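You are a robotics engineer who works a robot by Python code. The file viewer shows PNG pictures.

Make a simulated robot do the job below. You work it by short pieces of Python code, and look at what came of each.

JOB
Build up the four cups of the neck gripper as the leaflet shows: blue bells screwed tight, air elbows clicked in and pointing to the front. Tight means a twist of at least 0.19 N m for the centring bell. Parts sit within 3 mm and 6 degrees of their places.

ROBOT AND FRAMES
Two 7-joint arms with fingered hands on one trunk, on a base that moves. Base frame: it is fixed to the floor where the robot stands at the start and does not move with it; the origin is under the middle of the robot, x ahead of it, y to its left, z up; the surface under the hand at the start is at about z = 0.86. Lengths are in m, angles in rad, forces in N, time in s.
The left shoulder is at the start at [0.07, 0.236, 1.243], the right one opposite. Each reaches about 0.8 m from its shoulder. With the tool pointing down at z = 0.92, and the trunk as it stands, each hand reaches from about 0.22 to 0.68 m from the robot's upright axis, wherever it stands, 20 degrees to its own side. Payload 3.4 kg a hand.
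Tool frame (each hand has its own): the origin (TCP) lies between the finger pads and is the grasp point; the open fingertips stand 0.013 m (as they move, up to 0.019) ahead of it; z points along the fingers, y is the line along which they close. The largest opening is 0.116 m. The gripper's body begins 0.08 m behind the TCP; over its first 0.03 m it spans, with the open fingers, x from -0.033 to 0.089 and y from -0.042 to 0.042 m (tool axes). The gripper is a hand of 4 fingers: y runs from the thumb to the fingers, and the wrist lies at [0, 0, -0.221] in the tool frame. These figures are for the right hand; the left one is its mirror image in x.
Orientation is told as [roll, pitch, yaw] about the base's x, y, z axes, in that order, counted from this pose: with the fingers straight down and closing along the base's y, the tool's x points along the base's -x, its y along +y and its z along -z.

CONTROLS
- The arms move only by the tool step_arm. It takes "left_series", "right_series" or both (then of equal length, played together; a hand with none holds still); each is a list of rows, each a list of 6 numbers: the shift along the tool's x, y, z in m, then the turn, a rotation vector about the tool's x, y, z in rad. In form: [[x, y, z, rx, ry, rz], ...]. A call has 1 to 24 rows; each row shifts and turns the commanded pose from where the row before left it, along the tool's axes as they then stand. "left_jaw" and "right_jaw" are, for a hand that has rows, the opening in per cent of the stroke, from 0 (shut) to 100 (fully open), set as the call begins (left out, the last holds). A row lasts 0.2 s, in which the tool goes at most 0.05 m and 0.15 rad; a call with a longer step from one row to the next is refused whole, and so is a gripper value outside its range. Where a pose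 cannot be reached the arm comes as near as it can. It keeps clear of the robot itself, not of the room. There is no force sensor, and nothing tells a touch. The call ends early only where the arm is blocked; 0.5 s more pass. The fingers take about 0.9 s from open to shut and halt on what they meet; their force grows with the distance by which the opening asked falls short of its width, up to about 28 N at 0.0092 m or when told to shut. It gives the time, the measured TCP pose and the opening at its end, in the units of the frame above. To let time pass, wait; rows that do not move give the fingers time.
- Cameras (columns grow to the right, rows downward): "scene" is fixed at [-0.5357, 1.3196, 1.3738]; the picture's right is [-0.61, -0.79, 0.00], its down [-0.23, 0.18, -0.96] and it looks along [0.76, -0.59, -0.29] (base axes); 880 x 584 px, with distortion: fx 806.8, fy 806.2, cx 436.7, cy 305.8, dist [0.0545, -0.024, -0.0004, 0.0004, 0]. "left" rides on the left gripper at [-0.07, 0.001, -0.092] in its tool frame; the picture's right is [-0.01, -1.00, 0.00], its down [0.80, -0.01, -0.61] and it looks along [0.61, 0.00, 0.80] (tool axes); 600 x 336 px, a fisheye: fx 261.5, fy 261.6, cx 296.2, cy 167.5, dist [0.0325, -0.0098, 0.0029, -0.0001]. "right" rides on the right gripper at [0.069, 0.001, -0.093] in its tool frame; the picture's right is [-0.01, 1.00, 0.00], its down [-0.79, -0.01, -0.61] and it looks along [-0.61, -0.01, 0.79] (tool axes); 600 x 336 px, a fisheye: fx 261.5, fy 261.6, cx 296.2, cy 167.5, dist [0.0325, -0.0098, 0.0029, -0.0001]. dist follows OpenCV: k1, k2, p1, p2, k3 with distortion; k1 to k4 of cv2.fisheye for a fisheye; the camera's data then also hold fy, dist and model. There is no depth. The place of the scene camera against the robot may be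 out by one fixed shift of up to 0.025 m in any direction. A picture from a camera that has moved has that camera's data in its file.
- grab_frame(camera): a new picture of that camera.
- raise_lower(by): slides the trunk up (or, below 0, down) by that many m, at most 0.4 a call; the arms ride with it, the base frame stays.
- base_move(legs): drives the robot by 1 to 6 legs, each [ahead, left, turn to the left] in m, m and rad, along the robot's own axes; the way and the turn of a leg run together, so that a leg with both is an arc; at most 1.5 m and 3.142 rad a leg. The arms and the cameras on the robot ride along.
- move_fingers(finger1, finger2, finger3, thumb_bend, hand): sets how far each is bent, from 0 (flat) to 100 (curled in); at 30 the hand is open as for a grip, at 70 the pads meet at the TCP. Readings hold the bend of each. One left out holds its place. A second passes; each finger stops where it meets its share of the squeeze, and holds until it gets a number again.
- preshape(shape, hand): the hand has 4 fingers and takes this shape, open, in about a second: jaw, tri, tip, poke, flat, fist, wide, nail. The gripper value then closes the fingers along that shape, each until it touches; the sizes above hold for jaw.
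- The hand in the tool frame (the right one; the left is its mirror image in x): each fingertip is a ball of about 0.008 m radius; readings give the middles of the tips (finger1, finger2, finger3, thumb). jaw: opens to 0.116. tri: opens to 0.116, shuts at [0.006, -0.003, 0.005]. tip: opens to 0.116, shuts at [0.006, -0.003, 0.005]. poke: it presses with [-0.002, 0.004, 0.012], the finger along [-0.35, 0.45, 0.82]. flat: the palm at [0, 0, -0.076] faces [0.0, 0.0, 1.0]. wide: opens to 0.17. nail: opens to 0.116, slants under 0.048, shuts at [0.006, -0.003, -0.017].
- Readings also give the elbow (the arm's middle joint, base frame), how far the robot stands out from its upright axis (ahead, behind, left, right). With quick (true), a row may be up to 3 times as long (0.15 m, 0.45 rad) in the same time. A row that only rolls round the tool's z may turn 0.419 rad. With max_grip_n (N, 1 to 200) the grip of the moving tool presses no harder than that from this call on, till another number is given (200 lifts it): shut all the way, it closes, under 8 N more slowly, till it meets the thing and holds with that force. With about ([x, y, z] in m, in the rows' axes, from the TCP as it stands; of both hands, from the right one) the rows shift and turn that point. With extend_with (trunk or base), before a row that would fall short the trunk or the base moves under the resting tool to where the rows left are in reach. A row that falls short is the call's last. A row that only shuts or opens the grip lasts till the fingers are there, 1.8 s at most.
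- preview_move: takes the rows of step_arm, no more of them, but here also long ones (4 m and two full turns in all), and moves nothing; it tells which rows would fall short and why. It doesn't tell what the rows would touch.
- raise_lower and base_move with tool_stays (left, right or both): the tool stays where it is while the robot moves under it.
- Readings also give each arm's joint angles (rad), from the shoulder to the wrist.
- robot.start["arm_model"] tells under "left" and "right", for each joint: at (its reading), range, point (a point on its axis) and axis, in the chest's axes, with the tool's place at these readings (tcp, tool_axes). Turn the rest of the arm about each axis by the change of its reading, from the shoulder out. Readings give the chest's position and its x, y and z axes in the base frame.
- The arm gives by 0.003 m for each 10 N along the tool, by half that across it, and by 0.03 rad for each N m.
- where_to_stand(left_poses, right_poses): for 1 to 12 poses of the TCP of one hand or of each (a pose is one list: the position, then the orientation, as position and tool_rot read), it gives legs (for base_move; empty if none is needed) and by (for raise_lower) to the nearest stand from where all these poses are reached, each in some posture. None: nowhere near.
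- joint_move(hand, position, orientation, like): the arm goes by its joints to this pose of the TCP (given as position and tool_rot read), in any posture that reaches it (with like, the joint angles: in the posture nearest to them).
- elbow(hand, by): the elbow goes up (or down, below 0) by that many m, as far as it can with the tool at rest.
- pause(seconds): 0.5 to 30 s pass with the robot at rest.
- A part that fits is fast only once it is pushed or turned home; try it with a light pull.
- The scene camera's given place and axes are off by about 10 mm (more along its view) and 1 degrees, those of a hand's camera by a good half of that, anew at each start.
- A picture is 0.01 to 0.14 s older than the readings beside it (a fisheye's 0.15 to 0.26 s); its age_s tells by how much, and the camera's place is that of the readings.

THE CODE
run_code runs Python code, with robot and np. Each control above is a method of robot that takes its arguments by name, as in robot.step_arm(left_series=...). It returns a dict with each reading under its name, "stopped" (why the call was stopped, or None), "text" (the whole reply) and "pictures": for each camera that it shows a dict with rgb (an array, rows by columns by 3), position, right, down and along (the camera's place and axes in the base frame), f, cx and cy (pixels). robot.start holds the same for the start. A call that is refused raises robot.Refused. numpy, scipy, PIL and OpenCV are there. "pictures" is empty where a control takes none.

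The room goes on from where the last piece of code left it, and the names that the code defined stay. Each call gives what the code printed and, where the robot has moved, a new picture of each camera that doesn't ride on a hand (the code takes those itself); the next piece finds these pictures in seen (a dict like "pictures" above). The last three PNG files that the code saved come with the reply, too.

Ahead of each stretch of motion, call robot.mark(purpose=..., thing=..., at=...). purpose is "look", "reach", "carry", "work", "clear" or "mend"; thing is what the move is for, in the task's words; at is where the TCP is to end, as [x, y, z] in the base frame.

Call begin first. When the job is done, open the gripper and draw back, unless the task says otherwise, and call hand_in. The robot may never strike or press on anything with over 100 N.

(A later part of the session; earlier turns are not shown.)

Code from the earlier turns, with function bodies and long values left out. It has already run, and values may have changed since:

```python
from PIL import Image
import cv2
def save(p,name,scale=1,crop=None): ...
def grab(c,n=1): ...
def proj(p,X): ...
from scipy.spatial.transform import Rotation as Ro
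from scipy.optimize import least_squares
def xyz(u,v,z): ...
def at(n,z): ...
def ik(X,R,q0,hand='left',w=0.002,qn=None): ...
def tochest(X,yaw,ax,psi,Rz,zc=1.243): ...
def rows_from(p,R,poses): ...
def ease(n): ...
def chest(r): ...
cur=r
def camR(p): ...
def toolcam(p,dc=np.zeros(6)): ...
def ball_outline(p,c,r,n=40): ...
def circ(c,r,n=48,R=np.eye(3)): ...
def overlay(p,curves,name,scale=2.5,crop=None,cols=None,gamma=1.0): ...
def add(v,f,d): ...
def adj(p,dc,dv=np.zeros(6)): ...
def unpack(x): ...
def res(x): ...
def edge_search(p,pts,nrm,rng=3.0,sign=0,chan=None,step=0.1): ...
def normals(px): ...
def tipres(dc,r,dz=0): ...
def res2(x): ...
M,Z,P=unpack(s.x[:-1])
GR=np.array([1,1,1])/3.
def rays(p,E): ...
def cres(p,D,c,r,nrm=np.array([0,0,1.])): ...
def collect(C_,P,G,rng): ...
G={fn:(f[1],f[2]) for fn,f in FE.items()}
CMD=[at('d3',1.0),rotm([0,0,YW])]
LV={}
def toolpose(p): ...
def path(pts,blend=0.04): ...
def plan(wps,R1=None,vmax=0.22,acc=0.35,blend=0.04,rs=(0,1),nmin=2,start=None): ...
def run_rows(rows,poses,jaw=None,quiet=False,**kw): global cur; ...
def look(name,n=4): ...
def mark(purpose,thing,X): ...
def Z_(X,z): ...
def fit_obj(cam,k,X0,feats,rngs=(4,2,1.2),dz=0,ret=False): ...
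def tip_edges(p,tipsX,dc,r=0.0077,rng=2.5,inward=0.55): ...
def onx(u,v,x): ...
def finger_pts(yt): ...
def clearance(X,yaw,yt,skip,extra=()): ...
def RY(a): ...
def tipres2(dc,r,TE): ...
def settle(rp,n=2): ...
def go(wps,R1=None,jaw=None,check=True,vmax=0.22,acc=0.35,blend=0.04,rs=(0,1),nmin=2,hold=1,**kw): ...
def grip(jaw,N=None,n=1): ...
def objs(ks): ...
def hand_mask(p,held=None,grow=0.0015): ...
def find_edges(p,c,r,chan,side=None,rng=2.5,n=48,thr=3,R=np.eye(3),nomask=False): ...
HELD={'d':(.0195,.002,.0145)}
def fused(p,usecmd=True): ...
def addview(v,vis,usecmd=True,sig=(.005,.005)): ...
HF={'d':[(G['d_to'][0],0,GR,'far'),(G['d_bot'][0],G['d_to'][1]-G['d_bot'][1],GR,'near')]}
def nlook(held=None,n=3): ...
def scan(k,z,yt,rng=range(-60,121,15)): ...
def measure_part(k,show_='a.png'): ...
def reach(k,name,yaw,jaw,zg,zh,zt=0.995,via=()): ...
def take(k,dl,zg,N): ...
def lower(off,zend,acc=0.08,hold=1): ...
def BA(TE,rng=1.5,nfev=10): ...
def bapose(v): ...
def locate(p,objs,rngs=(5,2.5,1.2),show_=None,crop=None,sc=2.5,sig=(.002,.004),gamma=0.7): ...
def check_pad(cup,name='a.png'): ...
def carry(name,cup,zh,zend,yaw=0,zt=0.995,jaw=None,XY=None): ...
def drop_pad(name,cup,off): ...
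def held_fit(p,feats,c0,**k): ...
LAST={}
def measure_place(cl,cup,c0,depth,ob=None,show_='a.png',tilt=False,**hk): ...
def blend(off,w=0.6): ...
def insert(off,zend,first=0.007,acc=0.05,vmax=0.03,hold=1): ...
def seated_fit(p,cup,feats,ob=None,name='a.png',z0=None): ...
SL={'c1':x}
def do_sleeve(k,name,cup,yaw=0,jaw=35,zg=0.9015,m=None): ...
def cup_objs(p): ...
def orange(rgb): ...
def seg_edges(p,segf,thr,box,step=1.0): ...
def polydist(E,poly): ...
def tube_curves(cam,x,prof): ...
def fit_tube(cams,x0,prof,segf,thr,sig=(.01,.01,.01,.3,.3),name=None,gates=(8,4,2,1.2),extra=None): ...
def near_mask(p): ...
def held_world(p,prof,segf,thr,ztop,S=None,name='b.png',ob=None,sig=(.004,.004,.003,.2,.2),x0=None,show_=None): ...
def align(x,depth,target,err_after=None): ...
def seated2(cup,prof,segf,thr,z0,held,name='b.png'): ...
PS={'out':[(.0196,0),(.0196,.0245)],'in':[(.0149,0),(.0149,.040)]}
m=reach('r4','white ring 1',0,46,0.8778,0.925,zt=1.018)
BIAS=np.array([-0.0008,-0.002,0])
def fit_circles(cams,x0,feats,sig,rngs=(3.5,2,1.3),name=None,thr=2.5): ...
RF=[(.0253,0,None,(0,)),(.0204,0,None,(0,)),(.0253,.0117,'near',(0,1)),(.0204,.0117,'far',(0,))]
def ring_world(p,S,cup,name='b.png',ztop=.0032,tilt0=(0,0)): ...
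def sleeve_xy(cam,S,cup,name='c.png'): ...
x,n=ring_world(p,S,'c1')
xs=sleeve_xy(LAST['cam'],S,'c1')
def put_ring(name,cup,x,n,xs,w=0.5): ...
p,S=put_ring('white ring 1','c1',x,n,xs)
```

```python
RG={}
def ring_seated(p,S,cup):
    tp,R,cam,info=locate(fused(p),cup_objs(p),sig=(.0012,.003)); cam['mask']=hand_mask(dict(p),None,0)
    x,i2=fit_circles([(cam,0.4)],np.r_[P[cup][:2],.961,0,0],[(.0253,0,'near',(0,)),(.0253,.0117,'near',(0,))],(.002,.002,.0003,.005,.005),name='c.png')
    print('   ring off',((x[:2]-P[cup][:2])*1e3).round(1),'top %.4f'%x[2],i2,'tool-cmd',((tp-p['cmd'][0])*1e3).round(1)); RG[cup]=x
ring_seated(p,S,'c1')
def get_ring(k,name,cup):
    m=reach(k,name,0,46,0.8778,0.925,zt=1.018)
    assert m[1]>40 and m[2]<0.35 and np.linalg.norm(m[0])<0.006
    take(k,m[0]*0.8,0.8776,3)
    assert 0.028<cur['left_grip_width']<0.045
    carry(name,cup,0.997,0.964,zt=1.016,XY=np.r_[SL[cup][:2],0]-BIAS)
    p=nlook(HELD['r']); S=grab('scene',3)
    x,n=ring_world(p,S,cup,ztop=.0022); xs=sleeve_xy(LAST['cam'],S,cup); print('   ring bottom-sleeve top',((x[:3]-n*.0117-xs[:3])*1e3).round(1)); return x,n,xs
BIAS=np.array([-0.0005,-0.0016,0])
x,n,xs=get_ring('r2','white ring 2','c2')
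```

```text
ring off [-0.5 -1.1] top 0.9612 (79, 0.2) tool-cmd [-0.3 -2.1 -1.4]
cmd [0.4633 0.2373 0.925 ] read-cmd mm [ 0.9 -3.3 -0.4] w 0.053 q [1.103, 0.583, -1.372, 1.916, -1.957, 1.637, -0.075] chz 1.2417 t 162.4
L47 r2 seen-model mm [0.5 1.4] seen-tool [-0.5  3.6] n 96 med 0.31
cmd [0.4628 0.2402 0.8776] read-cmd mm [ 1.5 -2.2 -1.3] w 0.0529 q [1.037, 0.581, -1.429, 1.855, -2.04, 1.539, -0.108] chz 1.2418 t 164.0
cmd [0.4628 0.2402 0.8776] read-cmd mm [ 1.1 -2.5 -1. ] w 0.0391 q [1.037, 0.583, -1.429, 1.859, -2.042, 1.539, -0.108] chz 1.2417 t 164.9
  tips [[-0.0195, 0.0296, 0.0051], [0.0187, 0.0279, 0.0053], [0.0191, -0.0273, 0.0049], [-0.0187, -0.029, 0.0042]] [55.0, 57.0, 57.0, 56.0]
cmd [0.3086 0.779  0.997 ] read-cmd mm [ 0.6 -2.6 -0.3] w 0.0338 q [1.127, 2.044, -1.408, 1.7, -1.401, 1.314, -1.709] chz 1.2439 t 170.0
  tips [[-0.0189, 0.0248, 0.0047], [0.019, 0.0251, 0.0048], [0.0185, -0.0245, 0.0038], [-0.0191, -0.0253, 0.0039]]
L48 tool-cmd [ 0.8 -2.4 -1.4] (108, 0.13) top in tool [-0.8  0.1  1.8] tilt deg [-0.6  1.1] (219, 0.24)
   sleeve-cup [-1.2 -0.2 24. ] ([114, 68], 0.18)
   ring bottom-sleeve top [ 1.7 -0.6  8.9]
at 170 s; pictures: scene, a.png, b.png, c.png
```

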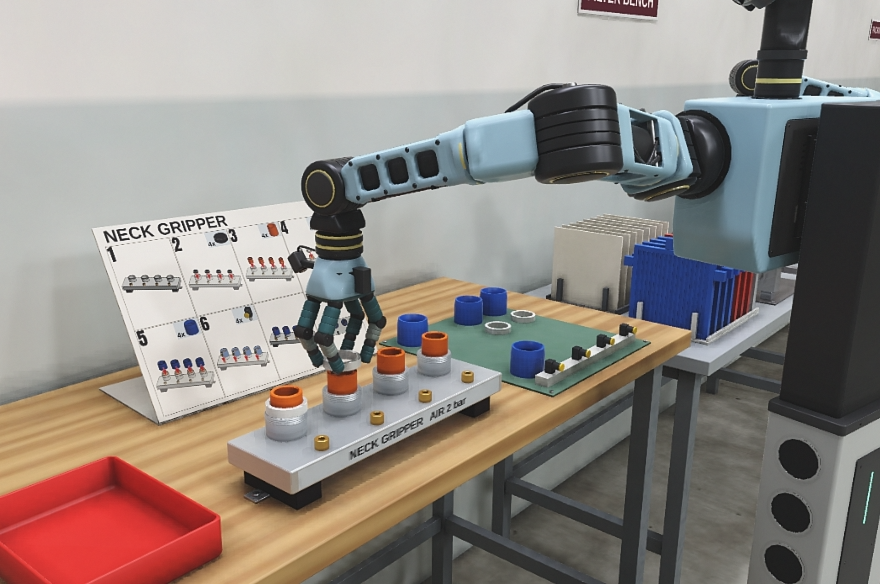

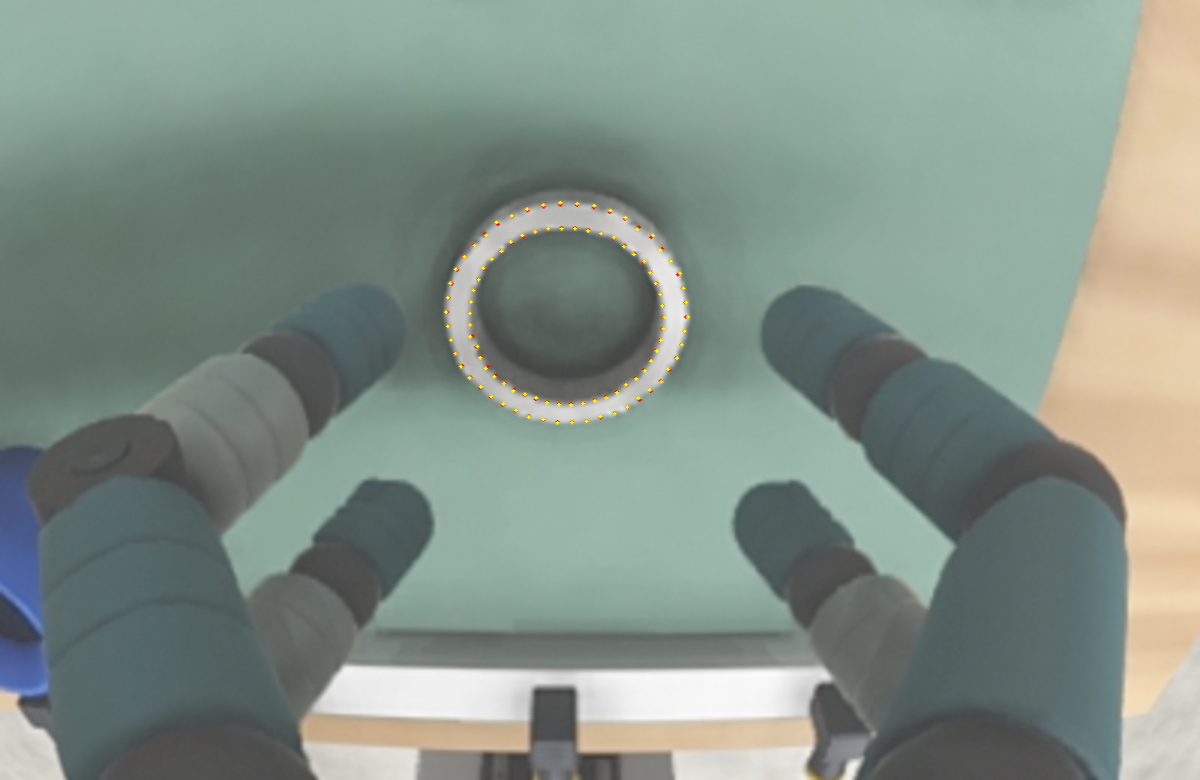

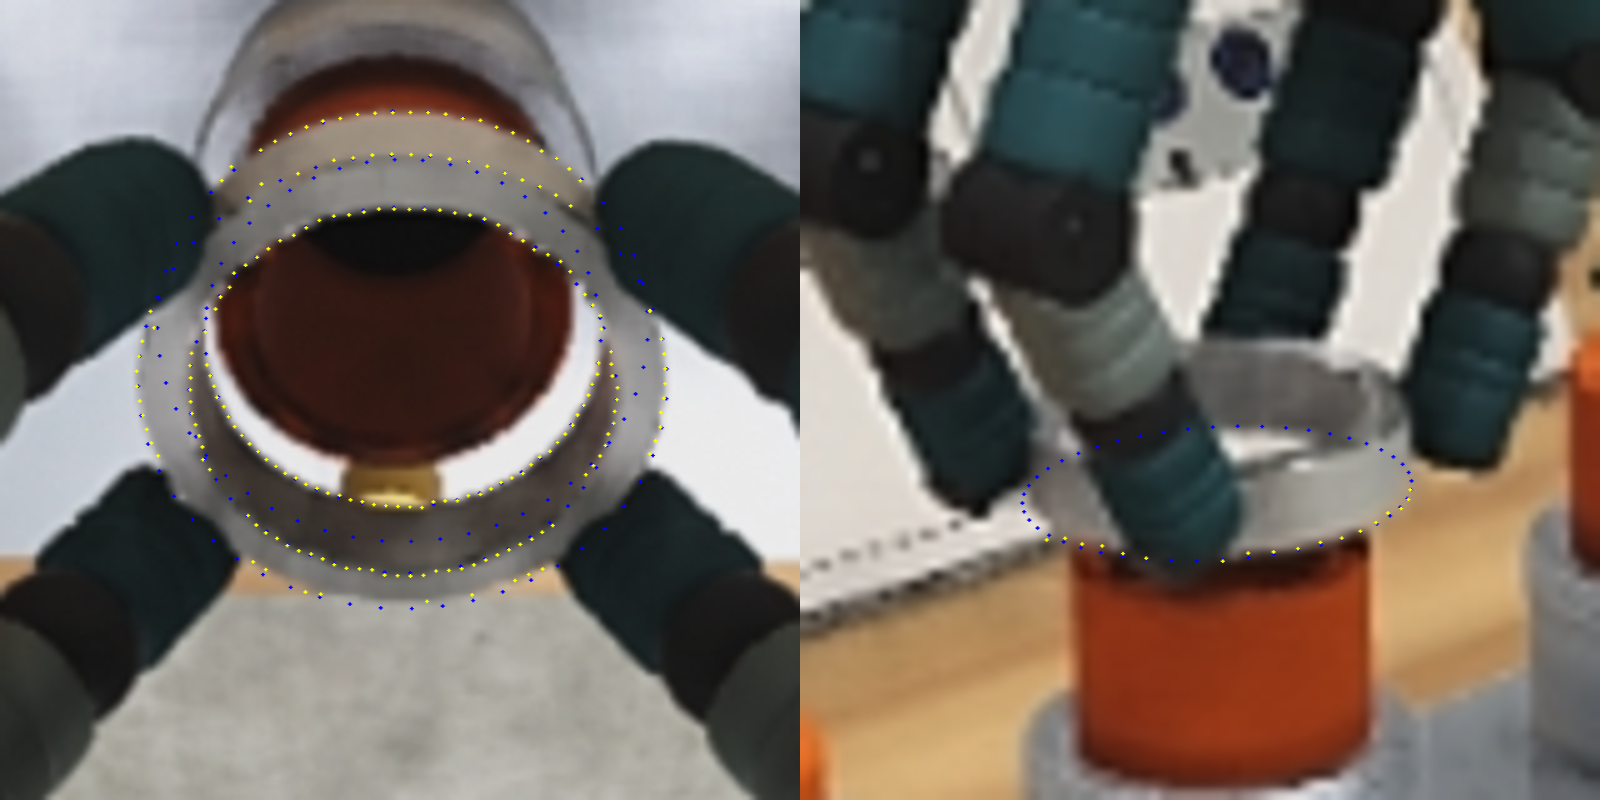

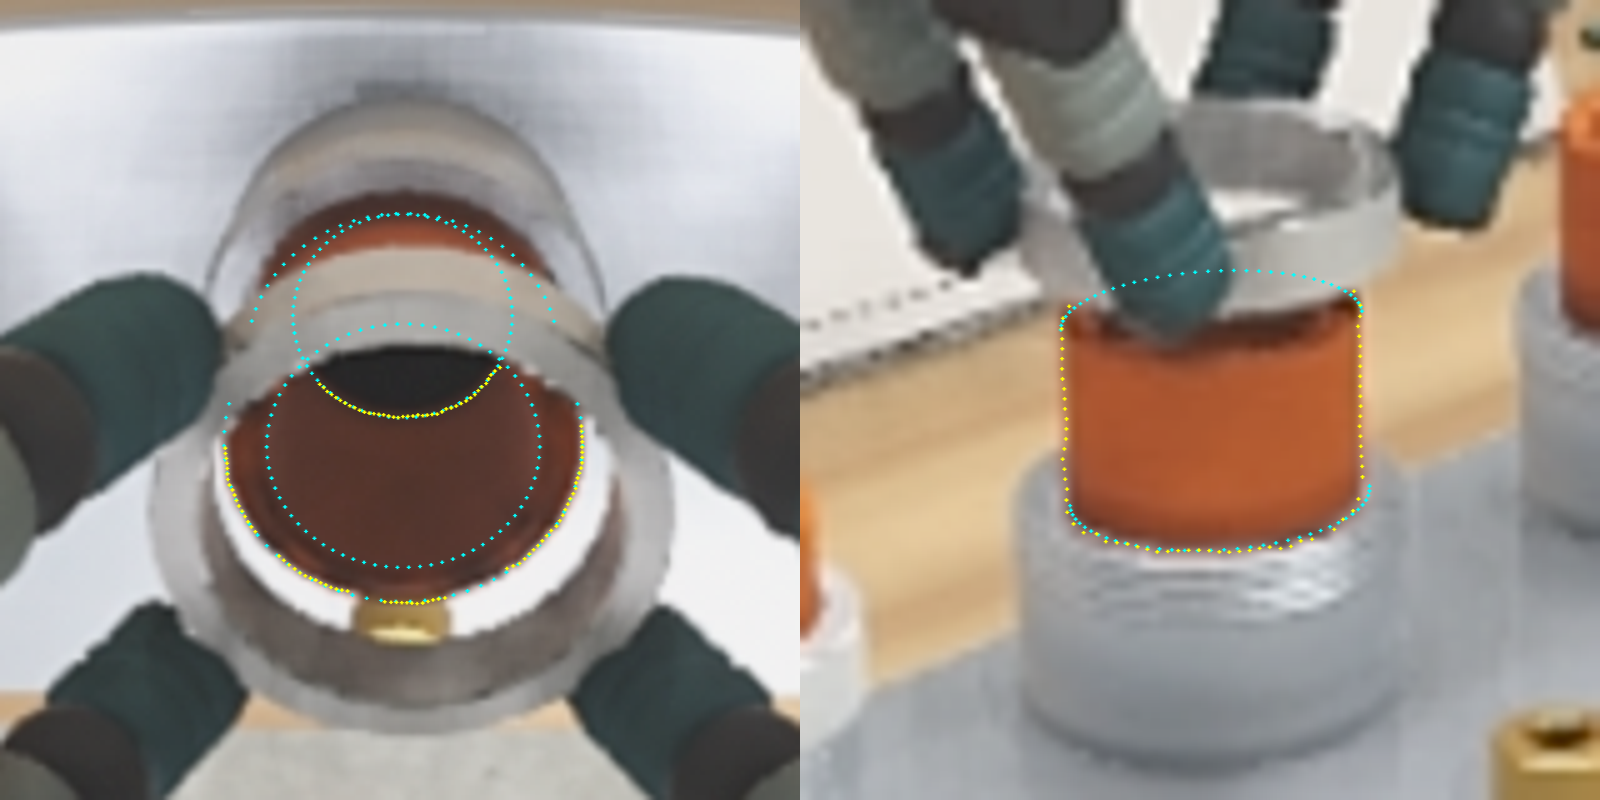

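```python
BIAS=np.array([-0.0001,-0.0021,0])
p,S=put_ring('white ring 2','c2',x,n,xs,w=0.4); ring_seated(p,S,'c2')
```

```text
cmd [0.3073 0.7795 0.9821] read-cmd mm [ 1.1 -3.2  1. ] w 0.0345 q [1.117, 2.033, -1.442, 1.693, -1.405, 1.272, -1.71] chz 1.2437 t 171.5
L49 tool-cmd [ 1.3 -3.4  1.3] (104, 0.16) top in tool [-0.9 -0.  -0.7] tilt deg [3.9 4.1] (197, 0.3)
   ring bottom-cup [-0.8 -0.5 23.2]
Traceback (most recent call last):
  File "code66", line 3, in <module>
    p,S=put_ring('white ring 2','c2',x,n,xs,w=0.4); ring_seated(p,S,'c2')
        ~~~~~~~~^^^^^^^^^^^^^^^^^^^^^^^^^^^^^^^^^^
  File "code64", line 7, in put_ring
    assert b[2]<xs[2]-0.0025 and np.abs(x2[3:]).max()<0.06
           ^^^^^^^^^^^^^^^^^^^^^^^^^^^^^^^^^^^^^^^^^^^^^^^
AssertionError
at 172 s; pictures: scene, b.png
```

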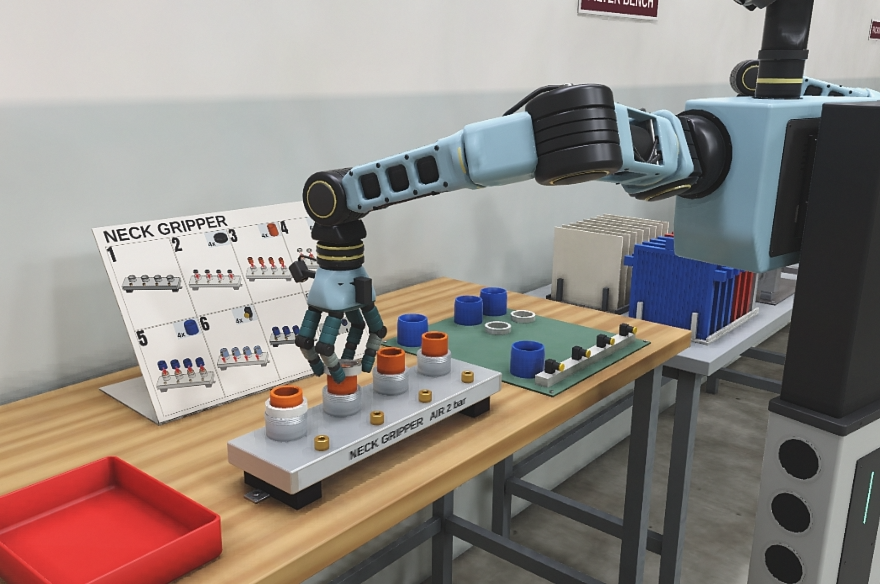

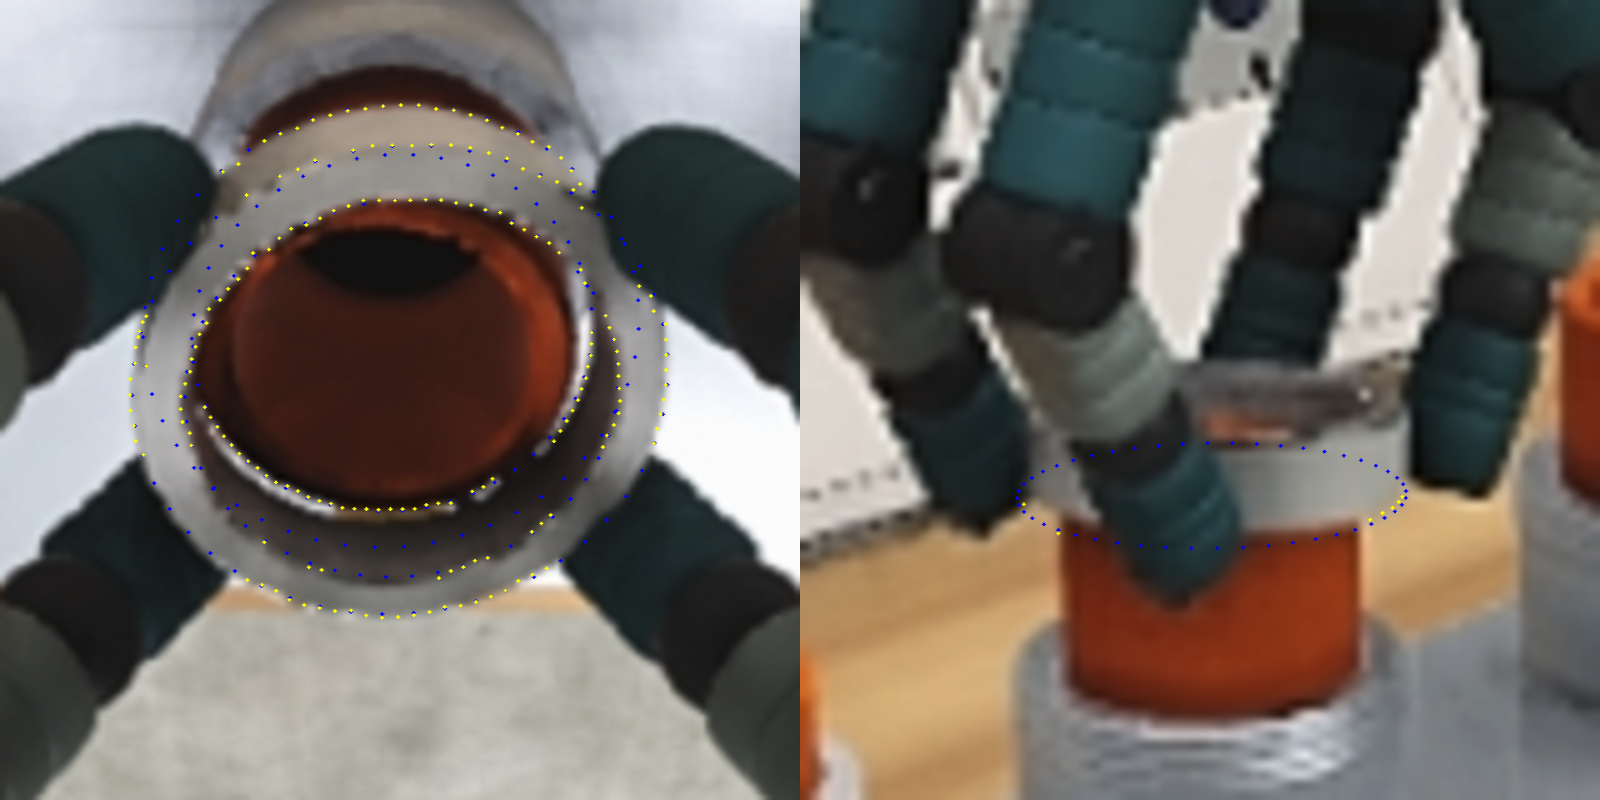

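```python
p=nlook(HELD['r']); S=grab('scene',5)
def ring_world(p,S,cup,name='b.png',ztop=.0032,tilt0=(0,0),sig=(.002,.002,.002,.08,.08),feats=None):
    tp,R,cam,info=locate(fused(p),cup_objs(p),rngs=(5,2.5,1.5),sig=(.0012,.003)); cam['mask']=hand_mask(dict(p),None,-0.0003)
    x,i2=fit_circles([(cam,0.4),(adj(S,M['S']),0.5)],np.r_[tp+R@[-.0006,0,ztop],tilt0],feats or RF,sig,name=name)
    n=Ro.from_rotvec([x[3],x[4],0]).as_matrix()[:,2]; LAST.update(err=tp-p['cmd'][0],tp=tp,R=R,cam=cam,n=n,x=x)
    print(p['name'],'tool-cmd',((tp-p['cmd'][0])*1e3).round(1),info,'top in tool',(R.T@(x[:3]-tp)*1e3).round(1),'tilt deg',np.degrees(x[3:]).round(1),i2)
    return x,n
x,n=ring_world(p,S,'c2',ztop=-.001,tilt0=(0.09,0.11)); xs=sleeve_xy(LAST['cam'],S,'c2'); print('   ring bottom-sleeve top',((x[:3]-n*.0117-xs[:3])*1e3).round(1))
print(cur['left_fingertips'])
```

```text
L50 tool-cmd [ 1.3 -3.4  1.4] (103, 0.15) top in tool [-1.1 -0.  -1. ] tilt deg [4.4 3.9] (207, 0.32)
   sleeve-cup [-2.1  0.4 24.3] ([105, 57], 0.2)
   ring bottom-sleeve top [ 1.5 -0.8 -0.8]
[[-0.0197, 0.0253, 0.0038], [0.0192, 0.0242, 0.0042], [0.0185, -0.0245, 0.0038], [-0.0191, -0.0253, 0.0039]]
at 172 s; pictures: b.png, c.png
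```

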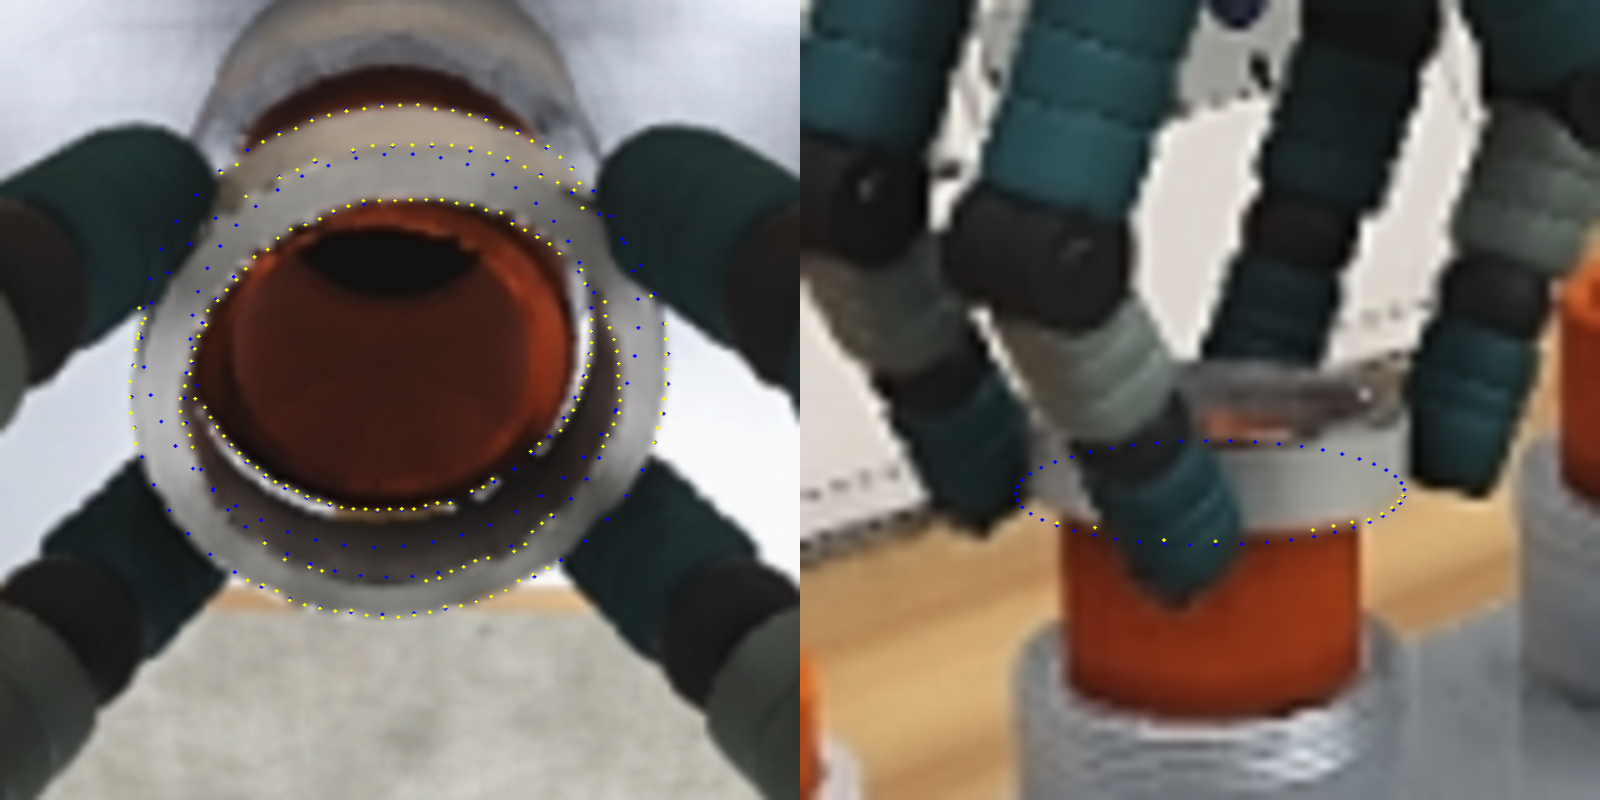

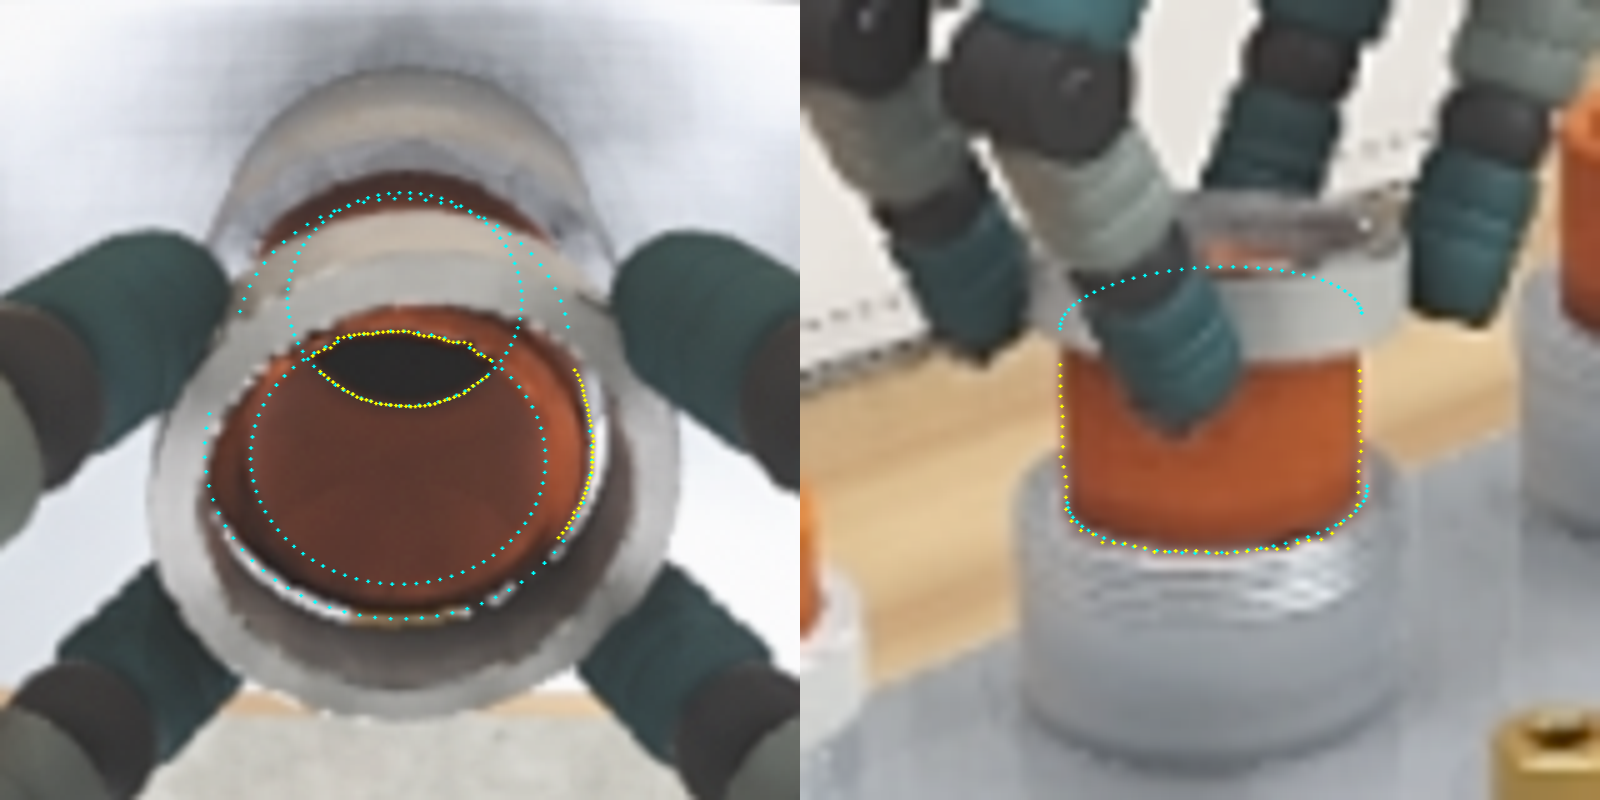

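```python
mark('mend','white ring 2',CMD[0]+[0,0,0.006])
p1,R1_=align(x,.0117,np.r_[xs[0]+0.0004,xs[1]-0.0003,.9735+0.005],err_after=np.array([0.001,-0.0028,-0.0005])); print(p1-CMD[0])
go([Z_(CMD[0],CMD[0][2]+0.005),p1],R1_,nmin=5,hold=2,rs=(0.3,1),blend=0.002)
p=nlook(HELD['r']); S=grab('scene',4)
x,n=ring_world(p,S,'c2',ztop=-.0005,tilt0=(0.0,0.0)); xs=sleeve_xy(LAST['cam'],S,'c2'); print('   ring bottom-sleeve top',((x[:3]-n*.0117-xs[:3])*1e3).round(1))
```

```text
[-0.0015  0.0007  0.0075]
cmd [0.3057 0.7802 0.9896] read-cmd mm [ 0.7 -1.2 -0.5] w 0.0329 q [1.159, 2.061, -1.473, 1.644, -1.292, 1.264, -1.82] chz 1.2444 t 173.3
L51 tool-cmd [ 0.9 -2.3 -1.5] (112, 0.17) top in tool [-1.1 -0.  -1. ] tilt deg [-0.4  0.9] (221, 0.25)
   sleeve-cup [-1.5 -0.2 24.1] ([73, 55], 0.17)
   ring bottom-sleeve top [-0.4  0.7  4.1]
at 173 s; pictures: scene, b.png, c.png
```

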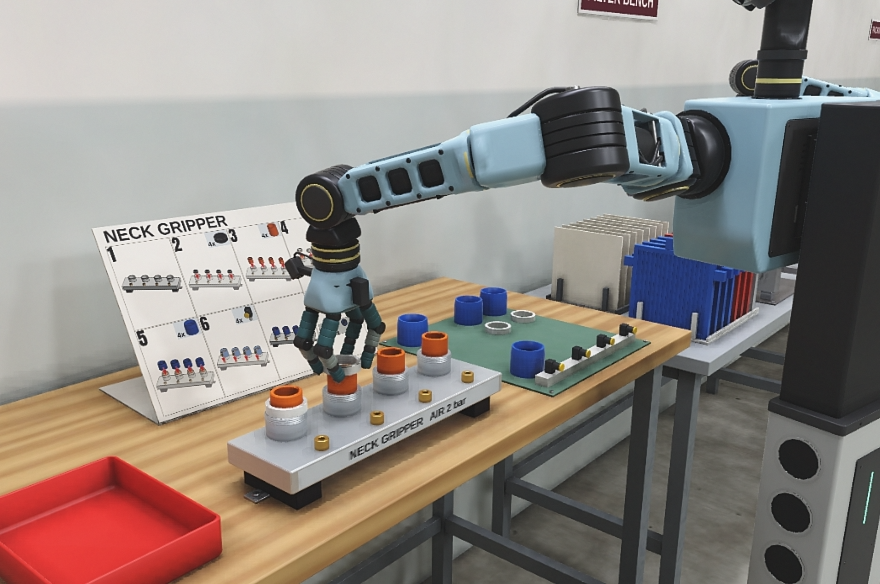

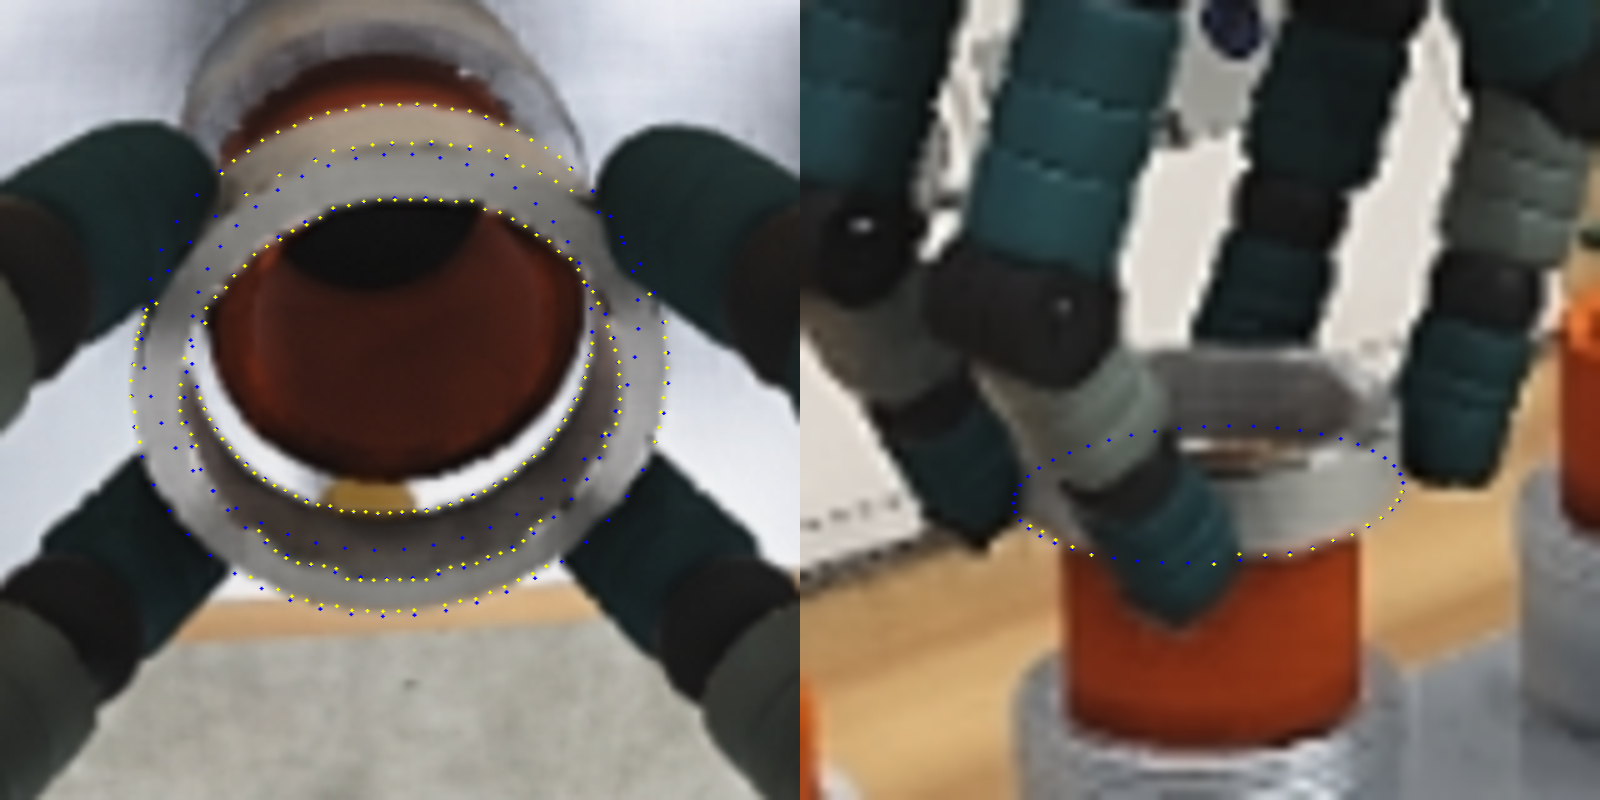

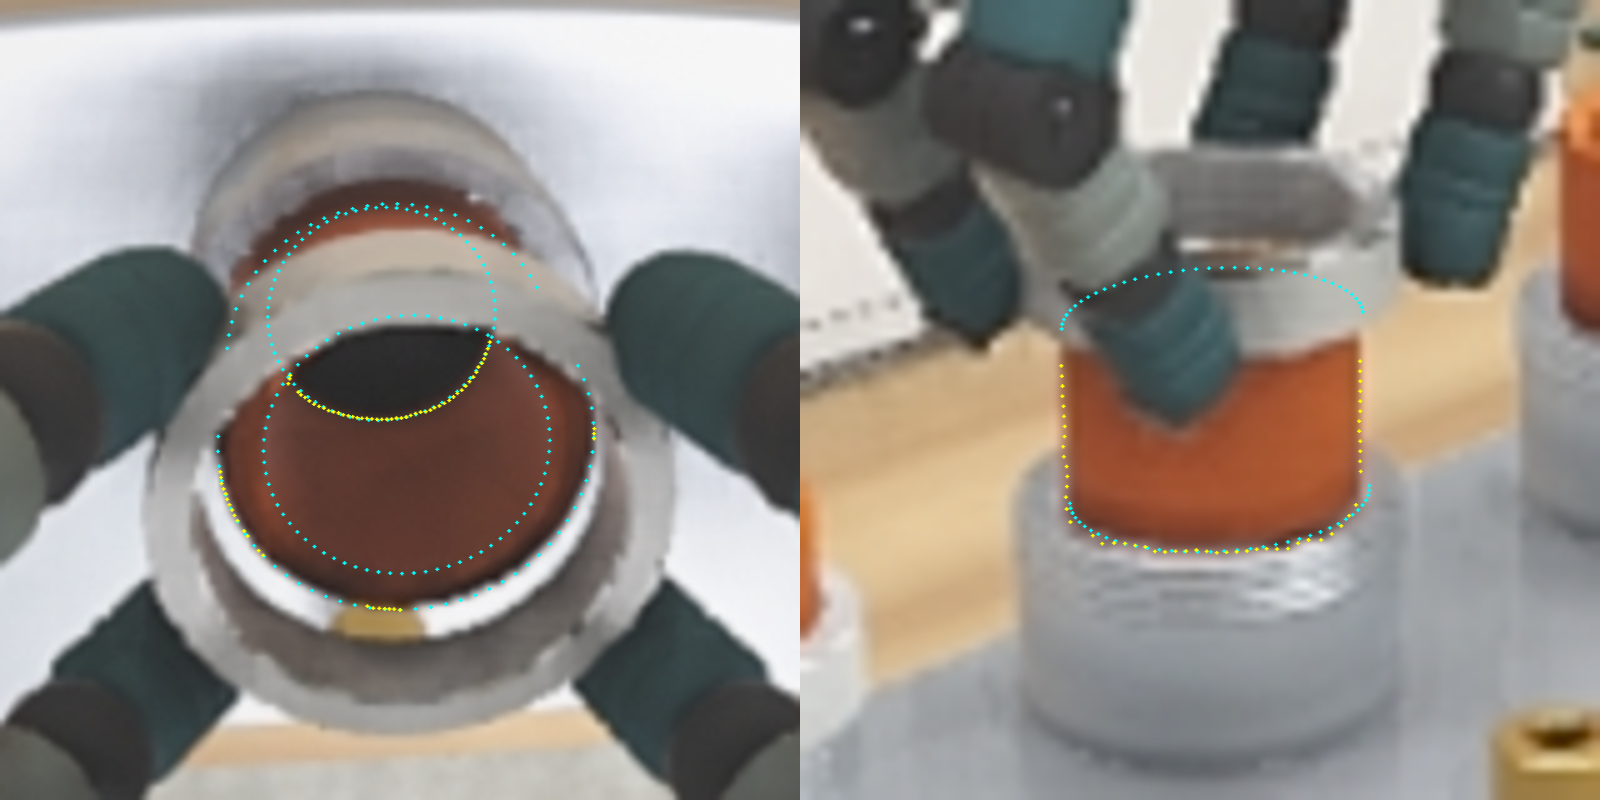

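```python
def ring_enter(cup,x,n,xs,o,ztop):
    h0=(x[:3]-n*.0117-xs[:3])[2]
    insert(o,CMD[0][2]-h0-0.0045,first=min(0.003,h0*0.4),vmax=0.02,hold=1)
    p=nlook(HELD['r']); S=grab('scene',2); x2,n2=ring_world(p,S,cup,ztop=ztop); b=x2[:3]-n2*.0117
    print('   ring bottom-cup',((b-P[cup])*1e3).round(1))
    assert b[2]<xs[2]-0.002 and np.abs(x2[3:]).max()<0.06
    return b
def ring_down(name,cup,b):
    d=b-P[cup]; tgt=CMD[0]-np.r_[d[:2]*0.9,0]; tgt[2]=CMD[0][2]-d[2]+0.0003
    go([tgt],acc=0.06,vmax=0.03,hold=0)
    assert cur['left_position'][2]-CMD[0][2]<0.004
    mark('clear',name,CMD[0]+[0,0,0.04]); grip(46)
    p=nlook((.026,-.012,.014)); S=grab('scene',3); save(p,'a.png',5,(190,50,410,250)); ring_seated(p,S,cup)
mark('carry','white ring 2',Z_(CMD[0],0.961))
b=ring_enter('c2',x,n,xs,np.array([-0.0002,0.0003,0]),-0.001)
ring_down('white ring 2','c2',b)
```

```text
cmd [0.3059 0.7799 0.981 ] read-cmd mm [ 1.3 -2.8  1.4] w 0.0329 q [1.154, 2.056, -1.489, 1.646, -1.293, 1.239, -1.817] chz 1.2451 t 174.7
L52 tool-cmd [ 0.6 -3.4  1.6] (106, 0.12) top in tool [-0.2 -0.2 -2.7] tilt deg [ 1.7 -4.1] (194, 0.23)
   ring bottom-cup [-2.  -0.7 24.4]
Traceback (most recent call last):
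  File "code69", line 16, in <module>
    b=ring_enter('c2',x,n,xs,np.array([-0.0002,0.0003,0]),-0.001)
  File "code69", line 7, in ring_enter
    assert b[2]<xs[2]-0.002 and np.abs(x2[3:]).max()<0.06
           ^^^^^^^^^^^^^^^^^^^^^^^^^^^^^^^^^^^^^^^^^^^^^^
AssertionError
at 175 s; pictures: scene, b.png
```

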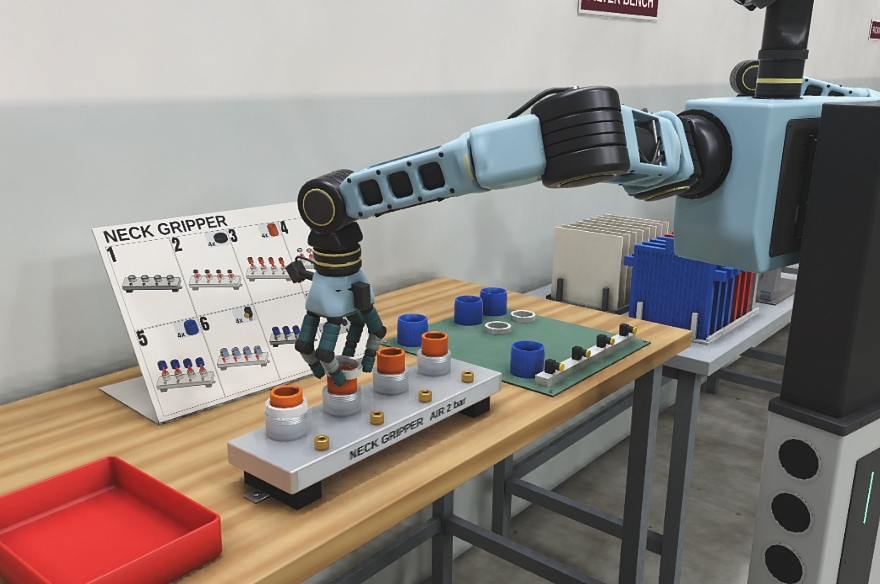

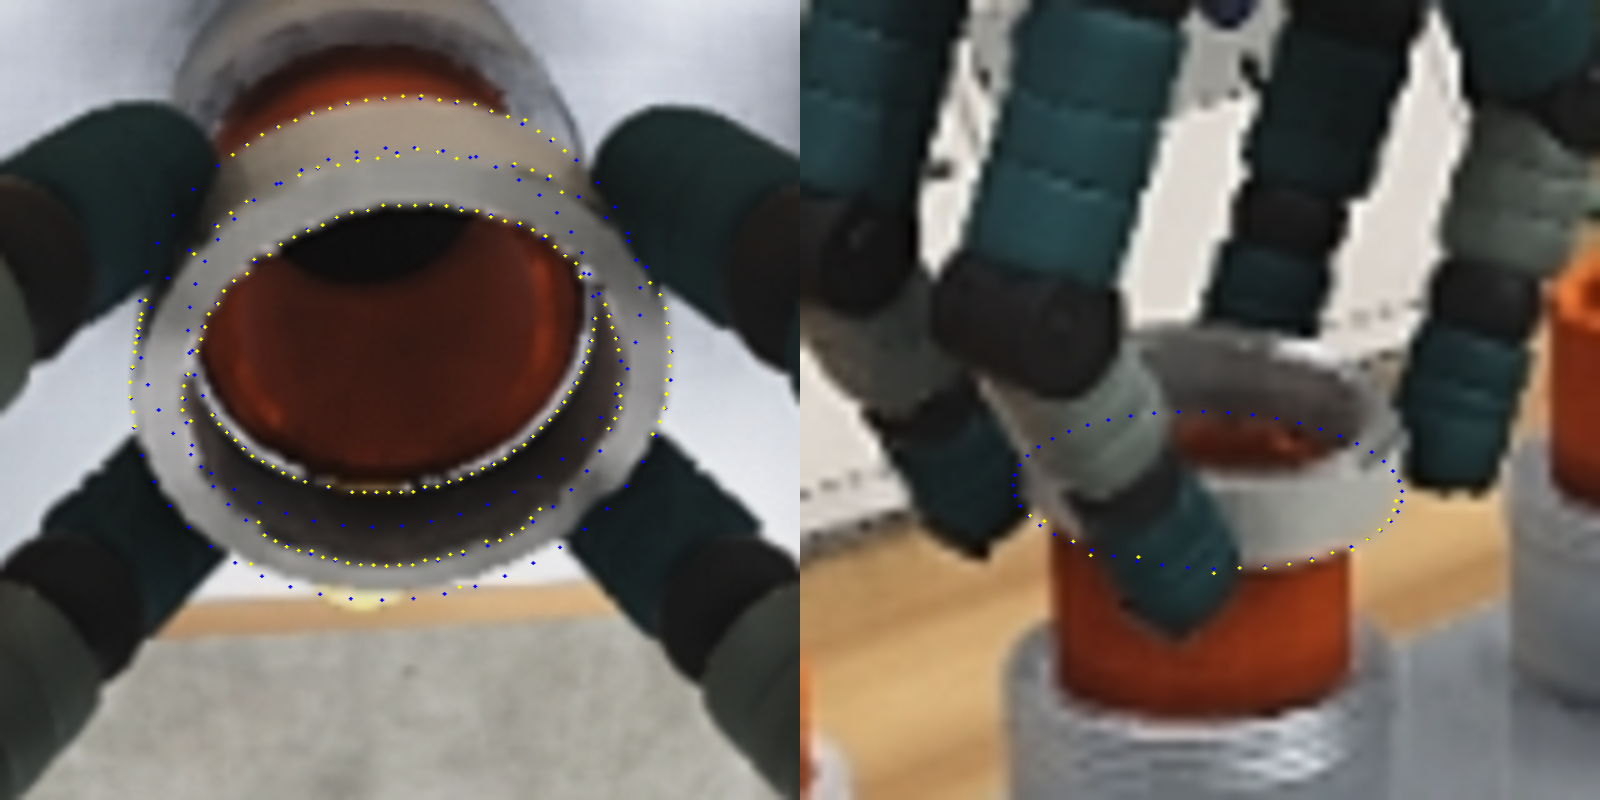

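```python
mark('mend','white ring 2',CMD[0]+[0.0015,0.0003,0.0038])
go([CMD[0]+[0,0,0.0032],CMD[0]+[0.0014,0.0002,0.0038]],nmin=3,hold=2,blend=0.001)
p=nlook(HELD['r']); S=grab('scene',4)
x,n=ring_world(p,S,'c2',ztop=-.0027,tilt0=(0.03,-0.07)); xs=sleeve_xy(LAST['cam'],S,'c2'); print('   ring bottom-sleeve top',((x[:3]-n*.0117-xs[:3])*1e3).round(1))
save(p,'a.png',9,(230,80,365,210))
```

```text
cmd [0.3073 0.7801 0.9848] read-cmd mm [ 1.1 -3.7 -0.5] w 0.0329 q [1.152, 2.053, -1.478, 1.644, -1.293, 1.25, -1.815] chz 1.2445 t 175.7
L53 tool-cmd [ 0.9 -2.9 -1.7] (107, 0.18) top in tool [-0.1 -0.3 -2.8] tilt deg [ 3.7 -5.4] (188, 0.36)
   sleeve-cup [-0.5 -0.3 23.7] ([60, 57], 0.16)
   ring bottom-sleeve top [0.4 0.6 1.3]
at 176 s; pictures: scene, b.png, c.png, a.png
```

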